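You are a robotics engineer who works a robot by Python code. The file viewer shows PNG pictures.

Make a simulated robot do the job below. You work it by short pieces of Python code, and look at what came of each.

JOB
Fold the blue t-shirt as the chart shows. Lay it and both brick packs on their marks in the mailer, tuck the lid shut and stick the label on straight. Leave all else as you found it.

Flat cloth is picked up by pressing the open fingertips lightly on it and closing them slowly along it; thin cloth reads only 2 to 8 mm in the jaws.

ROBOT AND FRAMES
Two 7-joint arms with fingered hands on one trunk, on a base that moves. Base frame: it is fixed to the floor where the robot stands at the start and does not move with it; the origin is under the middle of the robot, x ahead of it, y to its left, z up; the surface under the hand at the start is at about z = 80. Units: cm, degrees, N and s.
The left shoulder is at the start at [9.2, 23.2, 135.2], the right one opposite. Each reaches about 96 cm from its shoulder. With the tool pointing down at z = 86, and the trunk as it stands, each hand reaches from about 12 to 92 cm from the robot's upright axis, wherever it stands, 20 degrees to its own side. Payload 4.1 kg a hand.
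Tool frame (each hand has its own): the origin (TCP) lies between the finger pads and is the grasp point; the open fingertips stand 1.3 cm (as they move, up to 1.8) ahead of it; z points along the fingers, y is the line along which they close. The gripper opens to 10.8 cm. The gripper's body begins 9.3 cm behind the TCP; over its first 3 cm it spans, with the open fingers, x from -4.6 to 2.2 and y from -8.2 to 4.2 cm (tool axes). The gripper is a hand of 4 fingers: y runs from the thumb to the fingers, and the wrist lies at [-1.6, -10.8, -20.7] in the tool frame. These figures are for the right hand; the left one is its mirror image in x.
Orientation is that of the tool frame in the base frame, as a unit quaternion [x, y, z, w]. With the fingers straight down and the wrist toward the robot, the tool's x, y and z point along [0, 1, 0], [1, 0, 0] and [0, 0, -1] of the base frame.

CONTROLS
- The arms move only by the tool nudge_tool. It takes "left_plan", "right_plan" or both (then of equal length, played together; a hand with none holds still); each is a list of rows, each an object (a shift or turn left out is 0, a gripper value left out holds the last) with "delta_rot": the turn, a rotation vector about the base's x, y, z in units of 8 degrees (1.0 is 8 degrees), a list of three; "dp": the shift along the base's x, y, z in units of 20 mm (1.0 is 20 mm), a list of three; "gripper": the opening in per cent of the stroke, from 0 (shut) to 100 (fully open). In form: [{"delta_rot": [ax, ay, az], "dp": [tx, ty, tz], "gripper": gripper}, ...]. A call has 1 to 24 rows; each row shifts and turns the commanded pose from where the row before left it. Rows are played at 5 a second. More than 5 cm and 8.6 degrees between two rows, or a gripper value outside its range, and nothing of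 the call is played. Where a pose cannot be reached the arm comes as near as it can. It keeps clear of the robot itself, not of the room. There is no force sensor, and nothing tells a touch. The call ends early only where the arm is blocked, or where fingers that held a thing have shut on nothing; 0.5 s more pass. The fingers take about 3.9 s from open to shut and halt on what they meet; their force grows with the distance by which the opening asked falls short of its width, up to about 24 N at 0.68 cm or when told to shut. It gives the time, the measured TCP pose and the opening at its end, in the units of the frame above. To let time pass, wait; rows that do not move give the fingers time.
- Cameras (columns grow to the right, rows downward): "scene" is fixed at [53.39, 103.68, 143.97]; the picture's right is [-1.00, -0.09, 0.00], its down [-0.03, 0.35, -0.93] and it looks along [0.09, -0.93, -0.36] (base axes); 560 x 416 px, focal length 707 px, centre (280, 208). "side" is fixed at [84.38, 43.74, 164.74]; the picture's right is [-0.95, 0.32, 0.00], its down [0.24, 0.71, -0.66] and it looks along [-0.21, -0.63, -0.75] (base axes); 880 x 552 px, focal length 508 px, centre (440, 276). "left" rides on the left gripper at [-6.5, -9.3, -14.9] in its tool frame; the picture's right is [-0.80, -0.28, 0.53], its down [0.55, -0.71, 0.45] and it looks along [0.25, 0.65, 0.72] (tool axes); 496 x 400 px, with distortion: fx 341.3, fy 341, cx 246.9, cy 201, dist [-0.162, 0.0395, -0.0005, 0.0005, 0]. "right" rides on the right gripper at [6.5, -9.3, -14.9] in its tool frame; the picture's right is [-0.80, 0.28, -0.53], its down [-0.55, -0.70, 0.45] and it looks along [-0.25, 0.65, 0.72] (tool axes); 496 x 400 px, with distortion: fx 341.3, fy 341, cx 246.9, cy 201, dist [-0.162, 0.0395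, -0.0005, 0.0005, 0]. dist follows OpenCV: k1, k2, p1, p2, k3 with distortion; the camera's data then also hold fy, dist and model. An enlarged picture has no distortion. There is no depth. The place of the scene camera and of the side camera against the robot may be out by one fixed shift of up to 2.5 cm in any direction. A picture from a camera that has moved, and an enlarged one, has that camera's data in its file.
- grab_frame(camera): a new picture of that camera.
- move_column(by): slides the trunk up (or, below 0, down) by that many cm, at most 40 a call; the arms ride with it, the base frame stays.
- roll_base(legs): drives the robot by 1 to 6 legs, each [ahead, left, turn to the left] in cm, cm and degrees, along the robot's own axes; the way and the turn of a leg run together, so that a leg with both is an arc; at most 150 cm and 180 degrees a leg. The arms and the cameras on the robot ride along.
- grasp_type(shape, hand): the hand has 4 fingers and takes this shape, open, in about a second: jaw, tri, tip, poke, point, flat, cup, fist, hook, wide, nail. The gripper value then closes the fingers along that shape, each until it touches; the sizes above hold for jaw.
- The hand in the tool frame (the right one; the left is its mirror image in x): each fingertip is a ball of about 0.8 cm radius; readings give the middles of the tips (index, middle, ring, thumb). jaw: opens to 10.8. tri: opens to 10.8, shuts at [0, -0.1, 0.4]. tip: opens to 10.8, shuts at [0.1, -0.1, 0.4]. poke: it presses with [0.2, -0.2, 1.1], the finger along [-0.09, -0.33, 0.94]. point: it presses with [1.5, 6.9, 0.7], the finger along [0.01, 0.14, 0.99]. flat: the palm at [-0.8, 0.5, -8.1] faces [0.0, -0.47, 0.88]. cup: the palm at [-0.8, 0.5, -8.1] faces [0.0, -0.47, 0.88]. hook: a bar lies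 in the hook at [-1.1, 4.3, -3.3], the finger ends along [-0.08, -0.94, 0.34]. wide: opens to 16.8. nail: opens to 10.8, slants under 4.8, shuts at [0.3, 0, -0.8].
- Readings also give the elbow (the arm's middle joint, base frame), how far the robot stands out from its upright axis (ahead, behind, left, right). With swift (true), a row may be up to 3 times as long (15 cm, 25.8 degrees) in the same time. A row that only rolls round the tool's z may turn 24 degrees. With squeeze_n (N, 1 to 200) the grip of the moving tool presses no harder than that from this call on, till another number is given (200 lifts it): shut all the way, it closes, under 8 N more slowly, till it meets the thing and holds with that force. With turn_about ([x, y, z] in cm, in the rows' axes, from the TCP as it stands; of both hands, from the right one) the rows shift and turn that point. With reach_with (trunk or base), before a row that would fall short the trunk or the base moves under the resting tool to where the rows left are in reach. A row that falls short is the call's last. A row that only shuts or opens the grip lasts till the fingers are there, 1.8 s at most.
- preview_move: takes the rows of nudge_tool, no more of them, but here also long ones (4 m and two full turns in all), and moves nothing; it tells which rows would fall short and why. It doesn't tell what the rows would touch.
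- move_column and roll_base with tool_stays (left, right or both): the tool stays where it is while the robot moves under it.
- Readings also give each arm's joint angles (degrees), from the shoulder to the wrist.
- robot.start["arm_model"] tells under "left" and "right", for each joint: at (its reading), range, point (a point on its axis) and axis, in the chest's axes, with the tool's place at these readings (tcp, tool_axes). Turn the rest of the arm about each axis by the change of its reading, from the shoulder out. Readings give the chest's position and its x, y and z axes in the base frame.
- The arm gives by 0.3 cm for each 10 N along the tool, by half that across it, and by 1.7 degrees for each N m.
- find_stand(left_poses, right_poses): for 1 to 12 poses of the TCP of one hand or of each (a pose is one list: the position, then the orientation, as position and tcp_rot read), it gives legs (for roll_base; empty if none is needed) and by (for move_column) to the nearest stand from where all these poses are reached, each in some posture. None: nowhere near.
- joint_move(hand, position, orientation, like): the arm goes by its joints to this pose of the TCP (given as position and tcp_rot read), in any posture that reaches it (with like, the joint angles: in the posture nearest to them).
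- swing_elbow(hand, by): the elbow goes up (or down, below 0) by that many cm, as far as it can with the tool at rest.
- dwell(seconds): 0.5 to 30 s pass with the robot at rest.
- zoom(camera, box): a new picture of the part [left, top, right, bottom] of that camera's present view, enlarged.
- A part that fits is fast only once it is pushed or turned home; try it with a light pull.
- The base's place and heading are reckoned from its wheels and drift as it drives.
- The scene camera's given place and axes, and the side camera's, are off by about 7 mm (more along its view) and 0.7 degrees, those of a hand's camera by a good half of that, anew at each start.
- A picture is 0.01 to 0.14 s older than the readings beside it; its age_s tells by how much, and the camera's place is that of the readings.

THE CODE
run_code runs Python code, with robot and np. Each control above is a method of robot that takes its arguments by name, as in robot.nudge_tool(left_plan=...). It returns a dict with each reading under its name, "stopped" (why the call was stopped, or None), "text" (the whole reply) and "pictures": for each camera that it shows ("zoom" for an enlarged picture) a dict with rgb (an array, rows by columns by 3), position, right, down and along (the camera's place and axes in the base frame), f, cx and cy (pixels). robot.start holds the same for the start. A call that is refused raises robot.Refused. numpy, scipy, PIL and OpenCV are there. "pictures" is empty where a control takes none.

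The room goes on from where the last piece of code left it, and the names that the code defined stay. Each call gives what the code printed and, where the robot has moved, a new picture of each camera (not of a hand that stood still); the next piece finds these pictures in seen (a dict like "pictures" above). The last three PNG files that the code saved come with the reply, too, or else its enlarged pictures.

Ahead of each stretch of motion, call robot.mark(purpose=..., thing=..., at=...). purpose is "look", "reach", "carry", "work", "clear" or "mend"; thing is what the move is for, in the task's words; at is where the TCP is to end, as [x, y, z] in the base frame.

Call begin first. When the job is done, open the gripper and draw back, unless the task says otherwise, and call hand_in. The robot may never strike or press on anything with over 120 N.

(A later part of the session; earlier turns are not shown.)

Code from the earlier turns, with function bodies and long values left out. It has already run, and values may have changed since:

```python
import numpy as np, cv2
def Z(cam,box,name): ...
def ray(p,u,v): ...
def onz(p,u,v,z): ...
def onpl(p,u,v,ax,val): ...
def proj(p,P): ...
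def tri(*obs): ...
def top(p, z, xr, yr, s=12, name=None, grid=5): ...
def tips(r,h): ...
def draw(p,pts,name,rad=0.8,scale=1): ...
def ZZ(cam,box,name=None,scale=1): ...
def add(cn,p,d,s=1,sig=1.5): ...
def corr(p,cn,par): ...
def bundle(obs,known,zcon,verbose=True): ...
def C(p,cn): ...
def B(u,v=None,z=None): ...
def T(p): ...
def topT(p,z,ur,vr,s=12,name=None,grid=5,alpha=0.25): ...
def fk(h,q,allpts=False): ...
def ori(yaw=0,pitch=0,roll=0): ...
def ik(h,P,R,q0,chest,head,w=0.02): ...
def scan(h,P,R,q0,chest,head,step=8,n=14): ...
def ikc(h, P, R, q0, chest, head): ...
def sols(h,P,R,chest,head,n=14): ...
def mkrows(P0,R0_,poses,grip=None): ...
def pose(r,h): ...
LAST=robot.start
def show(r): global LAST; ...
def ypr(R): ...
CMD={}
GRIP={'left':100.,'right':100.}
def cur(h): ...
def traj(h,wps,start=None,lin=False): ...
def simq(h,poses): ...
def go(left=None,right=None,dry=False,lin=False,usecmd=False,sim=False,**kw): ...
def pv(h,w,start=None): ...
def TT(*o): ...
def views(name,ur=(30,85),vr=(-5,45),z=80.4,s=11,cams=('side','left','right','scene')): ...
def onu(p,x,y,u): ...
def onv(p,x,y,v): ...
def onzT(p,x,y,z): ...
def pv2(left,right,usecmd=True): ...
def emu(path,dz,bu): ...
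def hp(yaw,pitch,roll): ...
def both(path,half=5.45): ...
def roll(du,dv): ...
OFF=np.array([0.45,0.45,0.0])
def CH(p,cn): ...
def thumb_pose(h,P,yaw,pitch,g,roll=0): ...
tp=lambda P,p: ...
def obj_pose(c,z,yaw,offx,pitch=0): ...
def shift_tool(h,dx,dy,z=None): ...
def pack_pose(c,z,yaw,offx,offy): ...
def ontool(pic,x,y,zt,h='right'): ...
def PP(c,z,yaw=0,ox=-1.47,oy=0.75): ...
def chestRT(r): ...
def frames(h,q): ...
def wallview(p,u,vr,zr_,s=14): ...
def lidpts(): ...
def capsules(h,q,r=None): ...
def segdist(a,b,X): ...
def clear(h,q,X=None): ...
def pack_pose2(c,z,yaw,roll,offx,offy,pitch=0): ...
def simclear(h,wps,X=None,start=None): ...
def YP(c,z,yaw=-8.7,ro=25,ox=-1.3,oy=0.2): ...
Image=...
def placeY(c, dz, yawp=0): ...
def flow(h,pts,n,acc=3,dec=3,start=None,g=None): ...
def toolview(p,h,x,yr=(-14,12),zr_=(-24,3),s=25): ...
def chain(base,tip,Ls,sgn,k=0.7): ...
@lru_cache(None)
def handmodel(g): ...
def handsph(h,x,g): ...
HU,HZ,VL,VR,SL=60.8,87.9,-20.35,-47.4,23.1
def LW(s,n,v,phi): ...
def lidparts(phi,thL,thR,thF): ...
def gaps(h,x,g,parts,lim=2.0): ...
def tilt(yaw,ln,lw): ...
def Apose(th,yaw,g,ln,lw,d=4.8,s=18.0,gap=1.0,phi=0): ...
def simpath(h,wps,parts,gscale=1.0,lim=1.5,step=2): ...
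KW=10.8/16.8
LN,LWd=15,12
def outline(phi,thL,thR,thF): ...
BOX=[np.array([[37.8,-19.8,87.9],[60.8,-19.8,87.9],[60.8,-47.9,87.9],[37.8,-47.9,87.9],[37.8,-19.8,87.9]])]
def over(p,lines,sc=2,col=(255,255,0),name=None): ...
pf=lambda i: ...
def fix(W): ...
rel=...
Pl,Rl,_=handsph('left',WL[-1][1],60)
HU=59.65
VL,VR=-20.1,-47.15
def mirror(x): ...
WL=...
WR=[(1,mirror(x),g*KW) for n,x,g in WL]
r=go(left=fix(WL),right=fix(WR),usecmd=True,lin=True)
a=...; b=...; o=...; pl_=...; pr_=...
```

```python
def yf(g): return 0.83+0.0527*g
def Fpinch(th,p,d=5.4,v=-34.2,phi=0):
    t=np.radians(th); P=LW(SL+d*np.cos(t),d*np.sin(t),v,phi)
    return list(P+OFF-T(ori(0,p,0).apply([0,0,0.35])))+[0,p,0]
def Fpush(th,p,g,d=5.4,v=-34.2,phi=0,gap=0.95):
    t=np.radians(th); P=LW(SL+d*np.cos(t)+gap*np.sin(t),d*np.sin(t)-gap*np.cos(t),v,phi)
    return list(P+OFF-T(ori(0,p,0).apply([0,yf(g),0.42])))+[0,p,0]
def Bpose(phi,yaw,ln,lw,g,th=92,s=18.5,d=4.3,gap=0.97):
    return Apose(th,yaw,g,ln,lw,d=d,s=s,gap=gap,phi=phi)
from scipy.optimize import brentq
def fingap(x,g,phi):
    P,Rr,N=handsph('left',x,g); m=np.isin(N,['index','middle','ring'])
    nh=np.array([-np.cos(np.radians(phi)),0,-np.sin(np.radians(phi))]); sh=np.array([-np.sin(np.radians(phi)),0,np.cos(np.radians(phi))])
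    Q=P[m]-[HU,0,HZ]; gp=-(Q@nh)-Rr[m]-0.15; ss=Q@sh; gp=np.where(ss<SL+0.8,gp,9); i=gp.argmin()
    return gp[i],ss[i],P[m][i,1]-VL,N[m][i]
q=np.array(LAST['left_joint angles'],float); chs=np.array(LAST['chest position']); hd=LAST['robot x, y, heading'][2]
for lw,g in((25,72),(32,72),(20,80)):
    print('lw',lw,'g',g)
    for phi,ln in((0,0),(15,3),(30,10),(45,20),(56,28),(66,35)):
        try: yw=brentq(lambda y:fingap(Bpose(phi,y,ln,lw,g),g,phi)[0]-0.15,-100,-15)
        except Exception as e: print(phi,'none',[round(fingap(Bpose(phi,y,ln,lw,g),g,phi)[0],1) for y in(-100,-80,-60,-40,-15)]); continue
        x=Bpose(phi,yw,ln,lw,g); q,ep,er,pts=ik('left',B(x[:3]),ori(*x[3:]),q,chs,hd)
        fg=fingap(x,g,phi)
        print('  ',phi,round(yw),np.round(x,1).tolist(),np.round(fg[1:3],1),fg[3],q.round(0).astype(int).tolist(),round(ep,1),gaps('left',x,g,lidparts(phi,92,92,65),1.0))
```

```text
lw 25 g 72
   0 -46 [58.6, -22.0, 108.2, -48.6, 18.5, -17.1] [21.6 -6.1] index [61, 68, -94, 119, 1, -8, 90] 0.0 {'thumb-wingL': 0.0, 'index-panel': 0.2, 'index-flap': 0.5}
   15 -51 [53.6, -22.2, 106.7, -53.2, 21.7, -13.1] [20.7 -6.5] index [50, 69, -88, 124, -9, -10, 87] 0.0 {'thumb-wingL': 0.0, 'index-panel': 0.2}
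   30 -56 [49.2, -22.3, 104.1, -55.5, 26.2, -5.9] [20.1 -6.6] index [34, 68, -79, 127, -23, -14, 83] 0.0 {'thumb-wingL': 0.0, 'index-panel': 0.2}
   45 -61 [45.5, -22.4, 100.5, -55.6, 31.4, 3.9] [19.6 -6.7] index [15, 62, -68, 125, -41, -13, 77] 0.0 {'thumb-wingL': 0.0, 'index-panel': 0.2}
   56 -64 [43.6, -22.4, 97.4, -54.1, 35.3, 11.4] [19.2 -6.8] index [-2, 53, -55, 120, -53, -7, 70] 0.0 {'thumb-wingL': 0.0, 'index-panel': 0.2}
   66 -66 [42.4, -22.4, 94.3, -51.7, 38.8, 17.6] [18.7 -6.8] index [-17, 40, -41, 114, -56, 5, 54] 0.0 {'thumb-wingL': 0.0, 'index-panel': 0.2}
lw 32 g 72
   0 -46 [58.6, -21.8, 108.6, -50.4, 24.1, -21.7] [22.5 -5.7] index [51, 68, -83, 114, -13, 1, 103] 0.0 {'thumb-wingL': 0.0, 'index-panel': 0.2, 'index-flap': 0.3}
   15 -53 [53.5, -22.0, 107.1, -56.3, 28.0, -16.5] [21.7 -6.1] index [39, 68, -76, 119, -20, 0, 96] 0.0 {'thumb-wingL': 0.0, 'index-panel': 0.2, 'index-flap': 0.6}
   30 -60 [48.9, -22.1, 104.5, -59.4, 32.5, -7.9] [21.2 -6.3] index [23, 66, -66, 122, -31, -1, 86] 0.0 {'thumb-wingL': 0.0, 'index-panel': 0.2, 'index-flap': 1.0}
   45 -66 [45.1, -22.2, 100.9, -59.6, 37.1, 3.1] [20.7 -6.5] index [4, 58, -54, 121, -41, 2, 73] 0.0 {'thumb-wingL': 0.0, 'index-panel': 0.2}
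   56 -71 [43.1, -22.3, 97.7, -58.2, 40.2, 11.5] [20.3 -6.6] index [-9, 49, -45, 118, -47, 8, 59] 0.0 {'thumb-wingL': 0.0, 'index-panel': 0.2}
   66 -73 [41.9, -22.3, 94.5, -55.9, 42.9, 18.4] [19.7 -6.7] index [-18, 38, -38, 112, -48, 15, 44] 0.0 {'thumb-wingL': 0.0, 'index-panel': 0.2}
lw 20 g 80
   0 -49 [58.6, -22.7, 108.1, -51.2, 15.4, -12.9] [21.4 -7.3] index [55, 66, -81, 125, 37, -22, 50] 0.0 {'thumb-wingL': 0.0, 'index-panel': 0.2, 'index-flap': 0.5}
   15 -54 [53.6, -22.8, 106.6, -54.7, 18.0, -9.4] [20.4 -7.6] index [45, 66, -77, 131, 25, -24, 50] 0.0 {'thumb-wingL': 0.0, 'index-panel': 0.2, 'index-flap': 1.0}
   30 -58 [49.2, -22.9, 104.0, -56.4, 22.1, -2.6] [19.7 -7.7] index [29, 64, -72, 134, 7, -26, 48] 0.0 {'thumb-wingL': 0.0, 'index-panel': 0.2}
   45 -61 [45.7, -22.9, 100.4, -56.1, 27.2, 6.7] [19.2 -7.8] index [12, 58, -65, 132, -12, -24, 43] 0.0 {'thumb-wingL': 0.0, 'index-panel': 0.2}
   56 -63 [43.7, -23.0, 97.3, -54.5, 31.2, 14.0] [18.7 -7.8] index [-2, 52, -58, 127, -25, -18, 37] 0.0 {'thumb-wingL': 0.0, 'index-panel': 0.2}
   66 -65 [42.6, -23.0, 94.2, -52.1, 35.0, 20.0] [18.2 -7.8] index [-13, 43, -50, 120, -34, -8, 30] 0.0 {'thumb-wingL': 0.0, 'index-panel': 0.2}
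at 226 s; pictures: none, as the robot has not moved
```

```python
xl=list(CMD['left']); xr=list(CMD['right'])
F0=Fpinch(0,14,d=5.4); Fh=list(F0); Fh[2]=121.3; Fh[0]-=0.1
nrow=24
WR=flow('right',[[xr[0]-0.6,xr[1]-0.3,112.5,97,4,-20],[52.5,-46,119.5,60,6,-11],[54,-38.5,122.3,22,10,-3],[Fh[0]-0.6,Fh[1]-0.3,121.6,3,13,0],F0],nrow,acc=2,dec=3,g=([0,8,16,nrow],[60*KW,60*KW,36*KW,36*KW]))
waitL=[57.0,-12.5,116.0,-58,16,-8]
WL=flow('left',[[xl[0]-0.7,xl[1]+0.4,112.5,-100,7,20],waitL],16,acc=2,dec=3,g=([0,8,16],[60,60,76])); WL=WL+[(1,waitL,76)]*(nrow-16)
parts=lidparts(0,57,57,0)
simpath('right',WR,parts,1/KW,lim=2.0,step=1); simpath('left',WL[:16],parts,lim=2.0,step=2)
def handgap(WL,WR,gl=1.0,gr=1/KW):
    o=[]
    for a,b in zip(WL,WR):
        P,Ra,_=handsph('left',a[1],min(a[2]*gl,115)); Q,Rb,_=handsph('right',b[1],min(b[2]*gr,115))
        o.append(round(float((np.linalg.norm(P[:,None]-Q[None],axis=2)-Ra[:,None]-Rb[None]).min()),1))
    return o
print(handgap(WL,WR))
go(left=fix(WL),right=fix(WR),usecmd=True,lin=True,dry=True)
```

```text
0 [57.2, -47.6, 107.4, 104.6, 5.2, -22.2] 39 [85, 70, -122, 116, -6, 12, 41] 0.0 {'ring-panel': 0.6, 'ring-flap': 1.5}
   1 [57.0, -47.7, 109.4, 102.2, 4.6, -21.5] 39 [89, 71, -124, 119, -5, 10, 44] 0.0 {'ring-panel': 0.5, 'ring-flap': 0.6}
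   2 [56.7, -47.9, 112.3, 97.6, 4.0, -20.2] 39 [96, 73, -129, 123, -4, 7, 49] 0.0 {'ring-flap': 0.5, 'ring-panel': 1.9}
   3 [56.2, -47.8, 114.0, 92.3, 4.1, -18.7] 39 [101, 74, -132, 126, -2, 3, 53] 0.0 {'ring-flap': 0.6}
   4 [55.4, -47.7, 115.3, 87.0, 4.2, -17.4] 39 [104, 75, -134, 130, 1, -1, 57] 0.0 {'ring-flap': 0.9}
   5 [54.7, -47.4, 116.5, 81.7, 4.5, -16.1] 39 [107, 75, -136, 133, 3, -6, 60] 0.0 {'ring-flap': 1.3}
   6 [53.9, -47.1, 117.4, 76.4, 4.8, -14.8] 39 [108, 76, -136, 137, 5, -11, 64] 0.0 {'ring-flap': 1.8}
   7 [53.2, -46.8, 118.2, 71.1, 5.2, -13.6] 39 [109, 76, -136, 140, 7, -16, 67] 0.0 {}
   8 [52.7, -46.4, 118.8, 65.8, 5.6, -12.3] 37 [110, 76, -136, 142, 7, -21, 72] 0.0 {}
   9 [52.5, -46.0, 119.4, 60.5, 6.0, -11.1] 35 [116, 74, -142, 142, -1, -23, 87] 0.0 {}
   10 [52.5, -45.5, 120.0, 55.2, 6.4, -9.9] 33 [120, 71, -145, 142, -4, -26, 98] 0.2 {}
   11 [52.6, -44.7, 120.6, 49.9, 6.8, -8.7] 31 [121, 68, -145, 142, -2, -28, 104] 0.7 {}
   12 [52.8, -43.7, 121.1, 44.6, 7.3, -7.6] 29 [123, 65, -145, 142, -1, -32, 110] 1.1 {}
   13 [53.0, -42.5, 121.5, 39.3, 7.9, -6.4] 27 [125, 61, -145, 142, 2, -35, 117] 1.5 {}
   14 [53.2, -41.3, 121.9, 34.0, 8.5, -5.3] 25 [127, 57, -145, 142, 5, -38, 124] 1.7 {}
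   15 [53.5, -40.0, 122.2, 28.7, 9.2, -4.2] 23 [129, 52, -145, 142, 8, -42, 131] 1.9 {}
   16 [53.9, -38.8, 122.3, 23.4, 9.8, -3.2] 23 [131, 47, -145, 142, 12, -45, 138] 1.8 {}
   17 [54.6, -37.6, 122.3, 18.0, 10.5, -2.3] 23 [134, 42, -145, 142, 16, -48, 145] 1.4 {}
   18 [56.1, -36.3, 122.2, 12.7, 11.3, -1.3] 23 [136, 37, -145, 142, 20, -52, 152] 0.2 {}
   19 [57.9, -34.9, 122.0, 7.4, 12.1, -0.5] 23 [136, 33, -143, 140, 26, -53, 156] 0.0 {}
   20 [59.5, -34.0, 121.2, 2.2, 13.2, 0.0] 23 [135, 29, -141, 137, 32, -55, 159] 0.0 {}
   21 [59.9, -33.8, 119.0, 0.7, 13.7, 0.0] 23 [132, 27, -141, 135, 32, -58, 161] 0.0 {'middle-flap': 1.8, 'index-flap': 1.8, 'thumb-flap': 1.8, 'ring-flap': 1.9}
   22 [60.0, -33.8, 117.5, 0.2, 13.9, 0.0] 23 [130, 25, -141, 134, 31, -60, 162] 0.0 {'ring-flap': 1.6, 'middle-flap': 1.7, 'index-flap': 1.7, 'thumb-flap': 1.7}
   23 [60.0, -33.8, 116.7, 0.0, 14.0, 0.0] 23 [129, 24, -142, 134, 30, -61, 163] 0.0 {'ring-flap': 1.6, 'middle-flap': 1.7, 'index-flap': 1.7, 'thumb-flap': 1.7}
   1 [56.9, -18.2, 109.0, -104.0, 6.0, 21.9] 60 [83, 69, -114, 112, -22, 17, 58] 0.0 {'ring-panel': 0.8, 'ring-flap': 0.9}
   3 [56.6, -17.7, 113.0, -97.9, 7.5, 18.9] 60 [89, 73, -117, 116, -20, 17, 65] 0.0 {'ring-flap': 0.7}
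   5 [56.6, -16.9, 114.3, -90.0, 9.4, 14.4] 60 [91, 74, -119, 117, -17, 16, 71] 0.0 {'ring-flap': 0.0, 'middle-flap': 1.7}
   7 [56.6, -15.9, 115.2, -82.2, 11.1, 9.4] 60 [93, 76, -121, 118, -14, 15, 76] 0.0 {'ring-flap': -0.5, 'middle-flap': 1.2}
   9 [56.7, -14.9, 115.6, -74.7, 12.7, 4.2] 64 [92, 78, -121, 119, -10, 13, 80] 0.0 {'ring-flap': 0.2, 'middle-flap': 0.4}
   11 [56.8, -13.9, 115.9, -67.2, 14.2, -1.1] 68 [90, 81, -120, 120, -6, 12, 83] 0.0 {'middle-flap': 1.0, 'index-flap': 1.7}
   13 [56.9, -12.9, 116.0, -60.8, 15.5, -5.9] 72 [87, 83, -117, 121, -2, 11, 86] 0.0 {}
   15 [57.0, -12.5, 116.0, -58.0, 16.0, -8.0] 76 [85, 84, -116, 121, -1, 10, 86] 0.0 {}
[16.6, 16.7, 16.9, 17.3, 17.7, 18.0, 18.5, 19.0, 19.7, 20.1, 20.5, 20.7, 20.8, 20.7, 20.2, 19.4, 18.5, 17.6, 16.5, 15.4, 14.8, 14.6, 14.6, 14.7]
left 24 rows, max step 2.56 cm 4.7 deg
right 24 rows, max step 2.89 cm 5.4 deg
PREVIEW: right hand would fall short: row 14, 15, 17 (row 14: joint 3, 4 at its end (1 is at the shoulder); short by 1.2 cm and 5.0 degrees; another posture of the arm reaches the last pose; with reach_with the robot looks for a place from which the rows are in reach)
left fingertips at the last pose, as now bent (base frame): [[56.1, -23.4, 116.9], [57.7, -22.7, 116.6], [59.3, -21.8, 116.8], [53.7, -16.0, 114.6]]
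right fingertips at the last pose, as now bent (base frame): [[59.4, -40.3, 117.4], [59.2, -42.1, 117.4], [58.8, -43.9, 117.8], [51.5, -40.6, 115.6]]
at 226 s; pictures: scene, side
```

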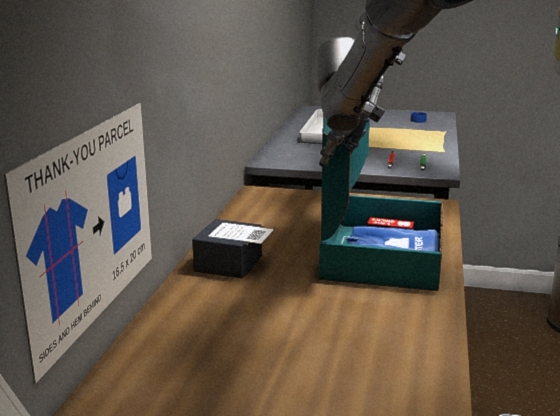

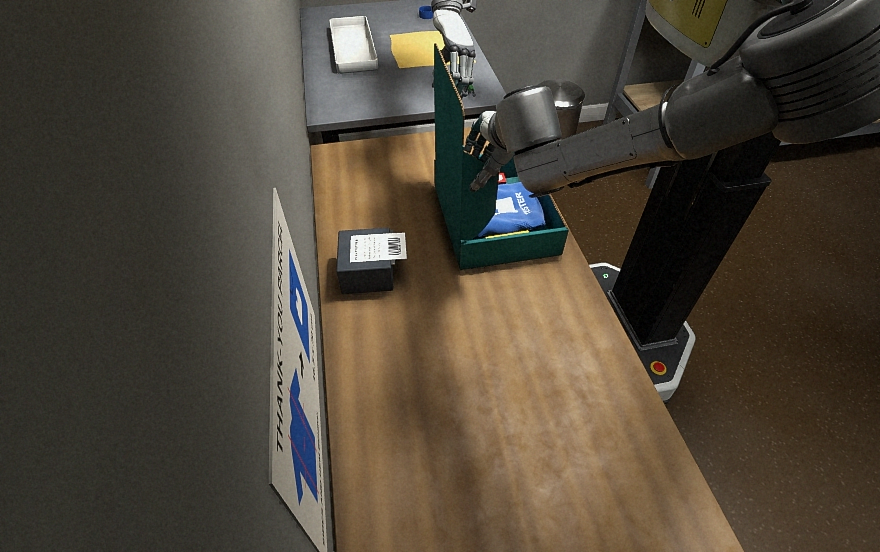

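```python
def FO(p,ro): return hp(0,p,ro)
def Fpinch(th,p,d=5.4,v=-31,phi=0,ro=0):
    t=np.radians(th); P=LW(SL+d*np.cos(t),d*np.sin(t),v,phi); o=FO(p,ro)
    return list(P+OFF-T(ori(*o).apply([0,0,0.35])))+o
def Fpush(th,p,g,d=5.4,v=-31,phi=0,gap=0.95,ro=0):
    t=np.radians(th); P=LW(SL+d*np.cos(t)+gap*np.sin(t),d*np.sin(t)-gap*np.cos(t),v,phi); o=FO(p,ro)
    return list(P+OFF-T(ori(*o).apply([0,yf(g),0.42])))+o
waitL=[56.5,-9.5,115.0,-62,16,-4]
WL=flow('left',[[xl[0]-1.0,xl[1]+0.8,112.0,-104,6,22],[55.6,-13,114.2,-88,10,13],waitL],16,acc=2,dec=3,g=([0,8,16],[60,60,76])); WL=WL+[(1,waitL,76)]*(nrow-16)
simpath('left',WL[:16],parts,lim=2.0,step=2)
for vF,ro in((-31,0),(-30,-8),(-33,0)):
    F0=Fpinch(0,10,v=vF,ro=ro); Fh=list(F0); Fh[2]=121.3
    WR=flow('right',[[xr[0]-0.8,xr[1]-0.3,112.5,106,4,-22],[56.6,-47,121.5,95,2,-14],[60.5,-39,122.5,50,3,-8],[Fh[0],Fh[1]-0.5,121.3,6,8,ro],F0],nrow,acc=2,dec=3,g=([0,8,16,nrow],[60*KW,60*KW,36*KW,36*KW]))
    print(vF,ro,pv2(fix(WL),fix(WR)),min(handgap(WL,WR)))
    if vF==-31: simpath('right',WR,parts,1/KW,lim=2.0,step=1)
```

```text
1 [56.8, -18.1, 108.9, -105.5, 5.5, 22.5] 60 [82, 69, -114, 112, -22, 18, 57] 0.0 {'ring-panel': 1.0, 'ring-flap': 1.1}
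   3 [56.0, -16.6, 112.9, -101.4, 6.7, 20.7] 60 [88, 74, -117, 116, -22, 19, 62] 0.0 {'ring-flap': 1.5}
   5 [55.7, -14.3, 113.8, -93.7, 8.6, 16.4] 60 [89, 78, -118, 117, -19, 20, 67] 0.0 {'ring-flap': 1.7}
   7 [55.6, -12.6, 114.3, -86.1, 10.5, 11.8] 60 [89, 81, -119, 118, -16, 19, 71] 0.0 {}
   9 [55.7, -11.3, 114.6, -78.6, 12.2, 7.2] 64 [89, 83, -119, 118, -13, 18, 74] 0.0 {}
   11 [55.9, -10.3, 114.9, -71.1, 14.0, 2.3] 68 [87, 85, -119, 118, -9, 17, 77] 0.0 {}
   13 [56.3, -9.6, 115.0, -64.7, 15.4, -2.1] 72 [85, 86, -117, 119, -4, 15, 79] 0.0 {}
   15 [56.5, -9.5, 115.0, -62.0, 16.0, -4.0] 76 [83, 86, -115, 119, -2, 14, 80] 0.0 {}
-31 0 every row is in reach
 14.0
   0 [57.1, -47.7, 107.5, 105.9, 5.2, -22.6] 39 [85, 70, -122, 116, -6, 13, 40] 0.0 {'ring-panel': 0.8, 'ring-flap': 1.6}
   1 [56.7, -47.8, 109.7, 106.0, 4.7, -22.4] 39 [89, 72, -124, 118, -7, 13, 42] 0.0 {'ring-panel': 1.2, 'ring-flap': 1.2}
   2 [56.5, -47.9, 113.0, 106.0, 3.9, -21.9] 39 [97, 73, -129, 120, -7, 15, 46] 0.0 {'ring-flap': 1.4}
   3 [56.5, -47.7, 116.3, 103.9, 3.1, -19.9] 39 [106, 73, -134, 121, -7, 16, 53] 0.0 {'ring-flap': 1.2}
   4 [56.5, -47.4, 119.6, 100.0, 2.4, -16.7] 39 [115, 72, -139, 122, -5, 17, 60] 0.0 {'ring-flap': 1.9}
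   5 [56.6, -47.0, 121.5, 94.7, 2.0, -13.9] 39 [121, 70, -143, 123, -3, 17, 67] 0.0 {}
   6 [56.9, -46.2, 121.8, 88.9, 2.0, -12.6] 39 [122, 69, -144, 124, 0, 12, 71] 0.0 {}
   7 [57.5, -45.3, 122.0, 82.9, 2.1, -11.6] 39 [123, 67, -144, 125, 2, 8, 75] 0.0 {}
   8 [58.2, -44.2, 122.2, 76.9, 2.2, -10.9] 37 [124, 65, -143, 126, 5, 2, 79] 0.0 {}
   9 [59.0, -43.1, 122.3, 71.0, 2.4, -10.3] 35 [124, 63, -143, 127, 8, -3, 83] 0.0 {}
   10 [59.6, -41.9, 122.4, 65.0, 2.5, -9.7] 33 [124, 61, -142, 128, 11, -8, 88] 0.0 {}
   11 [60.1, -40.7, 122.5, 59.0, 2.7, -9.1] 31 [125, 59, -141, 128, 14, -13, 92] 0.0 {}
   12 [60.5, -39.6, 122.5, 53.0, 2.9, -8.4] 29 [125, 56, -139, 129, 17, -19, 97] 0.0 {}
   13 [60.5, -38.5, 122.5, 47.1, 3.1, -7.5] 27 [125, 54, -138, 130, 20, -24, 101] 0.0 {}
   14 [60.5, -37.3, 122.5, 41.2, 3.5, -6.4] 25 [125, 52, -137, 131, 23, -29, 106] 0.0 {}
   15 [60.4, -36.2, 122.4, 35.3, 3.9, -5.1] 23 [125, 50, -135, 132, 26, -33, 111] 0.0 {}
   16 [60.3, -35.0, 122.3, 29.5, 4.5, -3.7] 23 [125, 47, -133, 132, 29, -38, 117] 0.0 {}
   17 [60.2, -33.8, 122.2, 23.7, 5.2, -2.4] 23 [125, 45, -132, 133, 32, -43, 122] 0.0 {}
   18 [60.1, -32.8, 122.0, 17.8, 6.0, -1.3] 23 [125, 42, -130, 133, 35, -48, 128] 0.0 {}
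   19 [60.1, -31.8, 121.7, 11.9, 6.9, -0.4] 23 [125, 39, -128, 133, 38, -53, 133] 0.0 {}
   20 [60.0, -31.1, 121.3, 6.0, 8.0, -0.0] 23 [125, 36, -127, 133, 42, -57, 139] 0.0 {}
   21 [60.0, -30.7, 119.2, 2.5, 9.1, 0.0] 23 [123, 32, -127, 132, 42, -62, 144] 0.0 {'thumb-flap': 1.8, 'index-flap': 1.9, 'middle-flap': 2.0}
   22 [60.0, -30.6, 117.6, 0.8, 9.7, 0.0] 23 [121, 30, -127, 131, 41, -64, 146] 0.0 {'index-flap': 1.7, 'ring-flap': 1.7, 'thumb-flap': 1.7, 'middle-flap': 1.8}
   23 [60.0, -30.6, 116.7, 0.0, 10.0, 0.0] 23 [120, 29, -128, 131, 41, -65, 148] 0.0 {'index-flap': 1.7, 'ring-flap': 1.7, 'thumb-flap': 1.7, 'middle-flap': 1.8}
-30 -8 every row is in reach
 11.1
-33 0 every row is in reach
 15.7
at 226 s; pictures: scene, side
```

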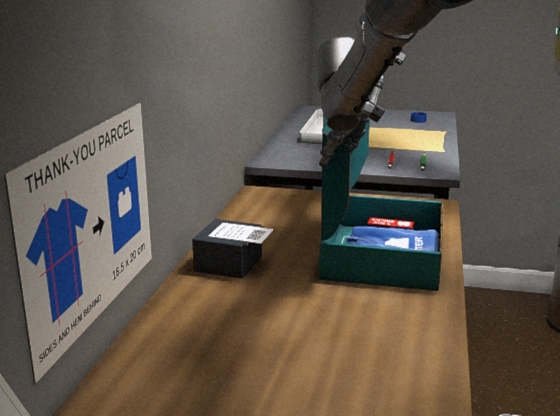

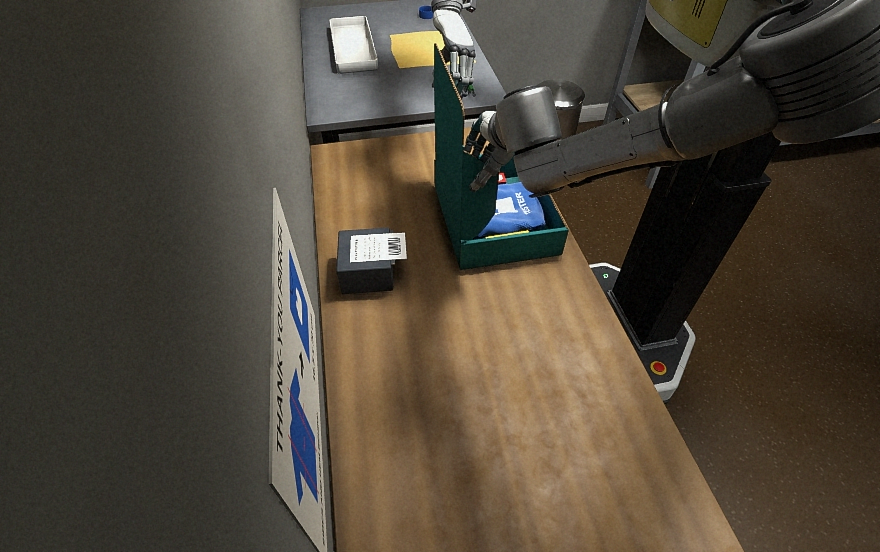

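```python
vF=-31
F0=Fpinch(0,10,v=vF); Fh=list(F0); Fh[2]=121.3
WR=flow('right',[[xr[0]-0.8,xr[1]-0.3,112.5,106,4,-22],[56.6,-47,121.5,95,2,-14],[60.5,-39,122.5,50,3,-8],[Fh[0],Fh[1]-0.5,121.3,6,8,0],F0],nrow,acc=2,dec=3,g=([0,8,16,nrow],[60*KW,60*KW,36*KW,36*KW]))
fold=[(1,Fpinch(th,p,d=5.5),0) for th,p in((5,17),(11,24),(17,31),(24,38),(31,45),(38,52),(45,59),(52,65),(58,69))]
push=[(1,Fpush(th,p,g,d=d),g*KW) for th,p,g,d in((66,70,7,5.75),(74,70,12,5.65),(82,70,17,5.55),(90,70,22,5.45),(98,70,27,5.3),(106,70,32,5.2),(114,70,37,5.1),(122,70,42,5.0),(129,70,45,4.9),(135,70,45,4.85))]
chainW=WR[2::3]+fold[1::2]+push[::2]
print(pv('right',chainW,start=CMD['right']))
ths=[0]*24+[5,11,17,24,31,38,45,52,58,66,74,82,90,98,106,114,122,129,135]
simpath('right',WR+fold+push,lambda i:lidparts(0,57,57,ths[i]),1/KW,lim=1.2,step=2)
```

```text
every row is in reach
   1 [56.7, -47.8, 109.7, 106.0, 4.7, -22.4] 39 [89, 72, -124, 118, -7, 13, 42] 0.0 {'ring-panel': 1.2, 'ring-flap': 1.2}
   3 [56.5, -47.7, 116.3, 103.9, 3.1, -19.9] 39 [106, 73, -134, 121, -7, 16, 53] 0.0 {'ring-flap': 1.2}
   5 [56.6, -47.0, 121.5, 94.7, 2.0, -13.9] 39 [121, 70, -143, 123, -3, 17, 67] 0.0 {}
   7 [57.5, -45.3, 122.0, 82.9, 2.1, -11.6] 39 [123, 67, -144, 125, 2, 8, 75] 0.0 {}
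   9 [59.0, -43.1, 122.3, 71.0, 2.4, -10.3] 35 [124, 63, -143, 127, 8, -3, 83] 0.0 {}
   11 [60.1, -40.7, 122.5, 59.0, 2.7, -9.1] 31 [125, 59, -141, 128, 14, -13, 92] 0.0 {}
   13 [60.5, -38.5, 122.5, 47.1, 3.1, -7.5] 27 [125, 54, -138, 130, 20, -24, 101] 0.0 {}
   15 [60.4, -36.2, 122.4, 35.3, 3.9, -5.1] 23 [125, 50, -135, 132, 26, -33, 111] 0.0 {}
   17 [60.2, -33.8, 122.2, 23.7, 5.2, -2.4] 23 [125, 45, -132, 133, 32, -43, 122] 0.0 {}
   19 [60.1, -31.8, 121.7, 11.9, 6.9, -0.4] 23 [125, 39, -128, 133, 38, -53, 133] 0.0 {}
   21 [60.0, -30.7, 119.2, 2.5, 9.1, 0.0] 23 [123, 32, -127, 132, 42, -62, 144] 0.0 {}
   23 [60.0, -30.6, 116.7, 0.0, 10.0, 0.0] 23 [120, 29, -128, 131, 41, -65, 148] 0.0 {}
   25 [58.9, -30.6, 116.7, 0.0, 24.0, 0.0] 0 [119, 23, -131, 135, 31, -84, 159] 0.0 {'ring-flap': -0.2, 'middle-flap': -0.1, 'index-flap': -0.1, 'thumb-flap': -0.1}
   27 [57.6, -30.6, 116.3, 0.0, 38.0, 0.0] 0 [115, 13, -135, 136, 28, -104, 169] 0.0 {'ring-flap': -0.2, 'middle-flap': -0.1, 'index-flap': -0.1, 'thumb-flap': -0.1}
   29 [56.4, -30.6, 115.5, 0.0, 52.0, 0.0] 0 [112, 8, -138, 133, 25, -113, 170] 2.1 {'ring-flap': -0.2, 'middle-flap': -0.1, 'index-flap': -0.1, 'thumb-flap': -0.1}
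   31 [55.4, -30.6, 114.5, -0.0, 65.0, 0.0] 0 [114, 3, -141, 128, 26, -113, 170] 5.3 {'ring-flap': -0.2, 'middle-flap': -0.1, 'index-flap': -0.1, 'thumb-flap': -0.1}
   33 [54.4, -30.6, 113.2, 0.0, 70.0, 0.0] 4 [114, -1, -143, 125, 29, -113, 170] 6.8 {'middle-flap': 0.0, 'index-flap': 0.0, 'ring-flap': -0.0, 'thumb-flap': 0.5}
   35 [53.8, -30.6, 111.2, 0.0, 70.0, 0.0] 11 [112, -3, -143, 123, 30, -113, 170] 7.2 {'middle-flap': 0.0, 'index-flap': 0.0, 'ring-flap': 0.1}
   37 [53.6, -30.6, 109.2, 0.0, 70.0, 0.0] 17 [108, -5, -145, 120, 29, -113, 170] 7.4 {'middle-flap': 0.0, 'index-flap': 0.0, 'ring-flap': 0.2}
   39 [53.7, -30.6, 107.3, 0.0, 70.0, 0.0] 24 [106, -6, -145, 117, 30, -113, 170] 7.4 {'middle-flap': -0.0, 'index-flap': 0.0, 'ring-flap': 0.3}
   41 [54.2, -30.6, 105.8, 0.0, 70.0, 0.0] 29 [103, -7, -145, 114, 30, -113, 170] 7.3 {'middle-flap': -0.0, 'index-flap': 0.0, 'ring-flap': 0.4}
   42 [54.5, -30.6, 105.4, 0.0, 70.0, 0.0] 29 [102, -7, -145, 113, 30, -113, 170] 7.2 {'middle-flap': -0.0, 'index-flap': 0.0, 'ring-flap': 0.4}
at 226 s; pictures: scene, side
```

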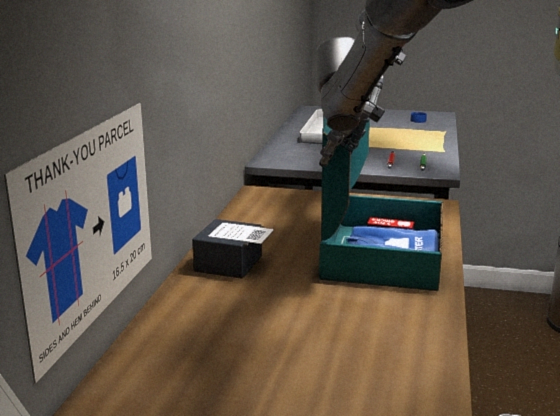

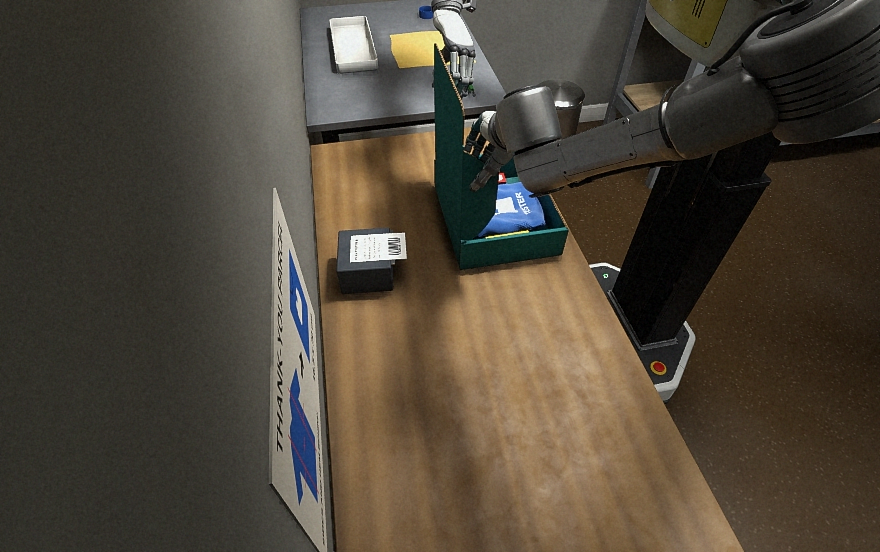

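```python
def Fplan(vF,ro,pm):
    F0=Fpinch(0,10,v=vF,ro=ro); Fh=list(F0); Fh[2]=121.8
    WR=flow('right',[[xr[0]-0.8,xr[1]-0.3,112.5,106,4,-22],[56.6,-47,121.5,95,2,-14],[60.5,-39,123,50,3,ro*0.3-5],[Fh[0],Fh[1]-0.5,121.8,F0[3]+6,8,ro],F0],nrow,acc=2,dec=3,g=([0,8,16,nrow],[60*KW,60*KW,36*KW,36*KW]))
    tp=((5,17),(12,24),(20,pm-3),(29,pm),(38,pm),(47,pm),(56,pm),(63,pm))
    fold=[(1,Fpinch(th,p,d=5.5,v=vF,ro=ro),0) for th,p in tp]
    tq=((69,7,5.0),(75,12,4.95),(82,17,4.85),(90,22,4.75),(98,27,4.65),(106,32,4.55),(114,37,4.45),(122,42,4.35),(129,45,4.25),(135,45,4.2))
    push=[(1,Fpush(th,pm,g,d=d,v=vF,ro=ro),g*KW) for th,g,d in tq]
    return WR,fold,push,[0]*24+[a[0] for a in tp]+[a[0] for a in tq]
for vF,ro,pm in((-30,0,32),(-29,12,32),(-28,20,35)):
    WR,fold,push,ths=Fplan(vF,ro,pm)
    print(vF,ro,pm,pv('right',WR[2::3]+fold[1::2]+push[::2],start=CMD['right']))
    simpath('right',WR+fold+push,lambda i:lidparts(0,57,57,ths[i]),1/KW,lim=1.2,step=4)
```

```text
-30 0 32 every row is in reach
   3 [56.5, -47.7, 116.3, 103.8, 3.1, -19.9] 39 [106, 73, -134, 121, -7, 16, 53] 0.0 {'ring-flap': 1.1}
   7 [57.5, -45.3, 122.3, 82.9, 2.1, -10.4] 39 [124, 67, -144, 124, 3, 9, 76] 0.0 {}
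   11 [60.1, -40.8, 123.0, 59.0, 2.7, -6.3] 31 [125, 59, -141, 127, 15, -9, 93] 0.0 {}
   15 [60.4, -35.8, 122.9, 35.1, 4.0, -2.8] 23 [126, 50, -135, 131, 26, -31, 112] 0.0 {}
   19 [60.1, -30.8, 122.2, 11.2, 7.0, -0.2] 23 [127, 37, -128, 132, 40, -52, 135] 0.0 {}
   23 [60.0, -29.6, 116.7, 0.0, 10.0, 0.0] 23 [122, 27, -128, 130, 42, -64, 149] 0.0 {}
   27 [57.2, -29.6, 116.1, -0.0, 32.0, 0.0] 0 [118, 14, -133, 136, 31, -95, 168] 0.0 {'middle-flap': -0.1, 'index-flap': -0.1, 'ring-flap': -0.1, 'thumb-flap': -0.1}
   31 [55.0, -29.6, 113.8, -0.0, 32.0, 0.0] 0 [114, 11, -133, 137, 31, -101, 170] 0.0 {'middle-flap': -0.3, 'thumb-flap': -0.3, 'index-flap': -0.2, 'ring-flap': -0.1}
   35 [53.4, -29.6, 111.3, -0.0, 32.0, 0.0] 14 [109, 9, -132, 136, 30, -106, 170] 0.0 {'middle-flap': -0.0, 'index-flap': 0.0, 'ring-flap': 0.4, 'thumb-flap': 0.5}
   39 [53.1, -29.6, 108.2, -0.0, 32.0, 0.0] 27 [104, 7, -134, 133, 28, -108, 170] 0.0 {'middle-flap': 0.0, 'index-flap': 0.0, 'ring-flap': 0.4}
   41 [53.5, -29.6, 107.4, -0.0, 32.0, 0.0] 29 [103, 7, -135, 132, 27, -107, 170] 0.0 {'middle-flap': -0.0, 'index-flap': 0.0, 'ring-flap': 0.4}
-29 12 32 every row is in reach
   3 [56.5, -47.7, 116.4, 103.8, 3.1, -19.9] 39 [106, 73, -134, 121, -7, 16, 53] 0.0 {'ring-flap': 1.1}
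   7 [57.5, -45.4, 122.3, 82.9, 2.1, -9.7] 39 [124, 67, -144, 124, 3, 10, 76] 0.0 {}
   11 [60.1, -40.9, 122.9, 59.3, 2.7, -3.9] 31 [125, 59, -141, 126, 16, -6, 93] 0.0 {}
   15 [60.4, -35.6, 122.9, 36.2, 3.9, 3.6] 23 [123, 54, -133, 129, 25, -25, 112] 0.0 {}
   19 [60.1, -29.9, 122.2, 13.3, 6.9, 11.4] 23 [118, 45, -124, 132, 30, -48, 137] 0.0 {}
   23 [60.0, -28.6, 116.7, 2.1, 10.2, 11.8] 23 [112, 35, -124, 131, 28, -65, 152] 0.0 {}
   27 [57.3, -28.6, 116.1, 6.4, 32.6, 10.2] 0 [107, 24, -131, 136, 11, -98, 163] 0.0 {'middle-flap': -0.1, 'index-flap': -0.1, 'ring-flap': -0.1, 'thumb-flap': -0.1}
   31 [55.0, -28.6, 113.8, 6.4, 32.6, 10.2] 0 [104, 20, -132, 137, 11, -103, 165] 0.0 {'middle-flap': -0.4, 'ring-flap': -0.3, 'thumb-flap': -0.3, 'index-flap': -0.2}
   35 [53.4, -28.6, 111.2, 6.4, 32.6, 10.2] 14 [100, 17, -133, 136, 10, -107, 167] 0.0 {'middle-flap': -0.2, 'ring-flap': -0.1, 'index-flap': 0.2, 'thumb-flap': 0.5}
   39 [53.1, -28.6, 108.2, 6.4, 32.6, 10.2] 27 [97, 14, -136, 133, 8, -108, 168] 0.0 {'middle-flap': -0.2, 'ring-flap': -0.1, 'index-flap': 0.2}
   41 [53.5, -28.6, 107.4, 6.4, 32.6, 10.2] 29 [96, 14, -136, 131, 8, -107, 168] 0.0 {'middle-flap': -0.2, 'ring-flap': -0.2, 'index-flap': 0.2}
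-28 20 35 every row is in reach
   3 [56.5, -47.7, 116.5, 103.7, 3.1, -19.9] 39 [106, 73, -134, 121, -7, 16, 53] 0.0 {'ring-flap': 1.1}
   7 [57.5, -45.3, 122.3, 82.7, 2.1, -9.1] 39 [124, 67, -145, 124, 4, 11, 76] 0.0 {}
   11 [60.1, -40.9, 123.0, 59.0, 2.7, -2.1] 31 [125, 60, -142, 125, 17, -4, 93] 0.0 {}
   15 [60.4, -35.4, 122.9, 36.6, 3.9, 7.9] 23 [120, 55, -132, 128, 25, -21, 112] 0.0 {}
   19 [60.1, -29.1, 122.2, 14.9, 6.8, 19.1] 23 [111, 49, -119, 131, 24, -45, 138] 0.0 {}
   23 [60.0, -27.7, 116.7, 3.6, 10.6, 19.7] 23 [104, 39, -119, 131, 19, -65, 152] 0.0 {}
   27 [57.2, -27.7, 116.1, 11.8, 36.7, 16.3] 0 [97, 28, -128, 134, -3, -99, 158] 0.0 {'middle-flap': -0.1, 'index-flap': -0.1, 'thumb-flap': -0.1, 'ring-flap': -0.0}
   31 [55.0, -27.7, 113.8, 11.8, 36.7, 16.3] 0 [94, 24, -130, 134, -5, -104, 159] 0.0 {'ring-flap': -0.5, 'middle-flap': -0.4, 'thumb-flap': -0.3, 'index-flap': -0.1}
   35 [53.5, -27.7, 111.1, 11.8, 36.7, 16.3] 14 [91, 21, -132, 133, -7, -107, 160] 0.0 {'ring-flap': -0.5, 'middle-flap': -0.3, 'index-flap': 0.3, 'thumb-flap': 0.6}
   39 [53.2, -27.7, 108.1, 11.8, 36.7, 16.3] 27 [88, 19, -134, 129, -8, -108, 161] 0.0 {'ring-flap': -0.5, 'middle-flap': -0.3, 'index-flap': 0.3}
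   41 [53.6, -27.7, 107.2, 11.8, 36.7, 16.3] 29 [87, 19, -134, 128, -9, -107, 162] 0.0 {'ring-flap': -0.5, 'middle-flap': -0.3, 'index-flap': 0.3}
at 226 s; pictures: scene, side
```

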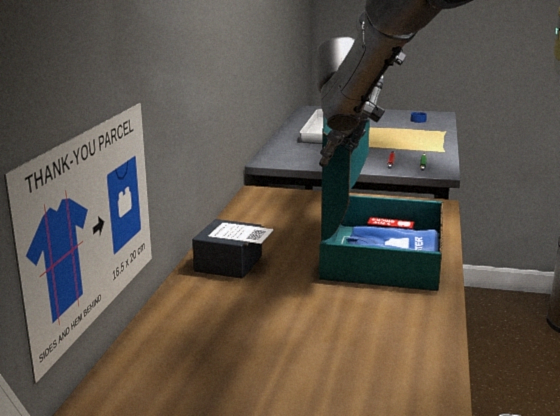

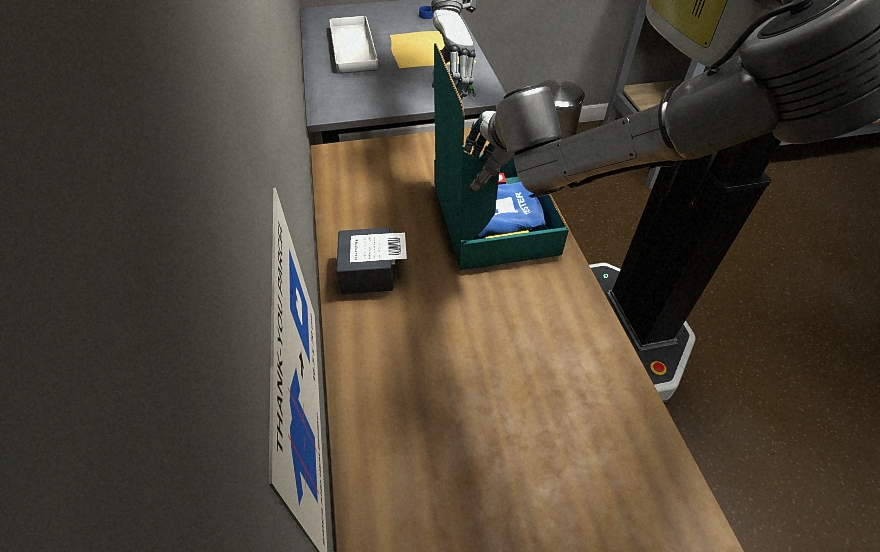

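```python
vF=-31
WR,fold,push,ths=Fplan(vF,0,35)
print(min(handgap(WL,WR)))
robot.mark(purpose='reach',thing='front flap of the mailer lid',at=B(WR[-1][1][:3]).round(1).tolist())
r=go(left=fix(WL),right=fix(WR),usecmd=True,lin=True)
if r:
    zc_=CH(ZZ('scene',[280,30,420,200],'zc',2),'scene')
    pl_=CH(ZZ('left',[0,0,496,400]),'left'); pr_=CH(ZZ('right',[0,0,496,400]),'right')
    o=outline(0,57,57,0)+[BOX[0]+[-1.15,0.25,0]]
    a=over(pl_,o); b=over(pr_,o); Image.fromarray(np.hstack([a,b])).save('o.png')
```

```text
14.0
t=232.1 stopped=None
left: T[56.63, -9.34, 115.12] yaw -61.1 z[0.074, -0.274, -0.959] gap 8.13 q[83, 88, -115, 120, -4, 15, 80] elbow[28.0, 25.0, 148.0]
      tips [[-0.97, 4.84, 0.39], [1.09, 4.89, 0.35], [2.84, 4.88, 0.04], [0.59, -4.9, 0.27]]
right: T[60.12, -30.08, 116.81] yaw 0.1 z[0.179, -0.001, -0.984] gap 3.78 q[118, 30, -123, 131, 41, -70, 144] elbow[48.0, -57.0, 159.0]
      tips [[0.92, 2.72, 0.53], [-1.02, 2.71, 0.42], [-2.84, 2.69, 0.05], [-0.18, -2.7, 0.35]]
base [0.67, -33.25, -6.1] chest [0.96, -33.43, 138.9] out [62.0, 29.0, 66.0, 32.0]
at 232 s; pictures: scene, right, left, side, zc.png, o.png
```

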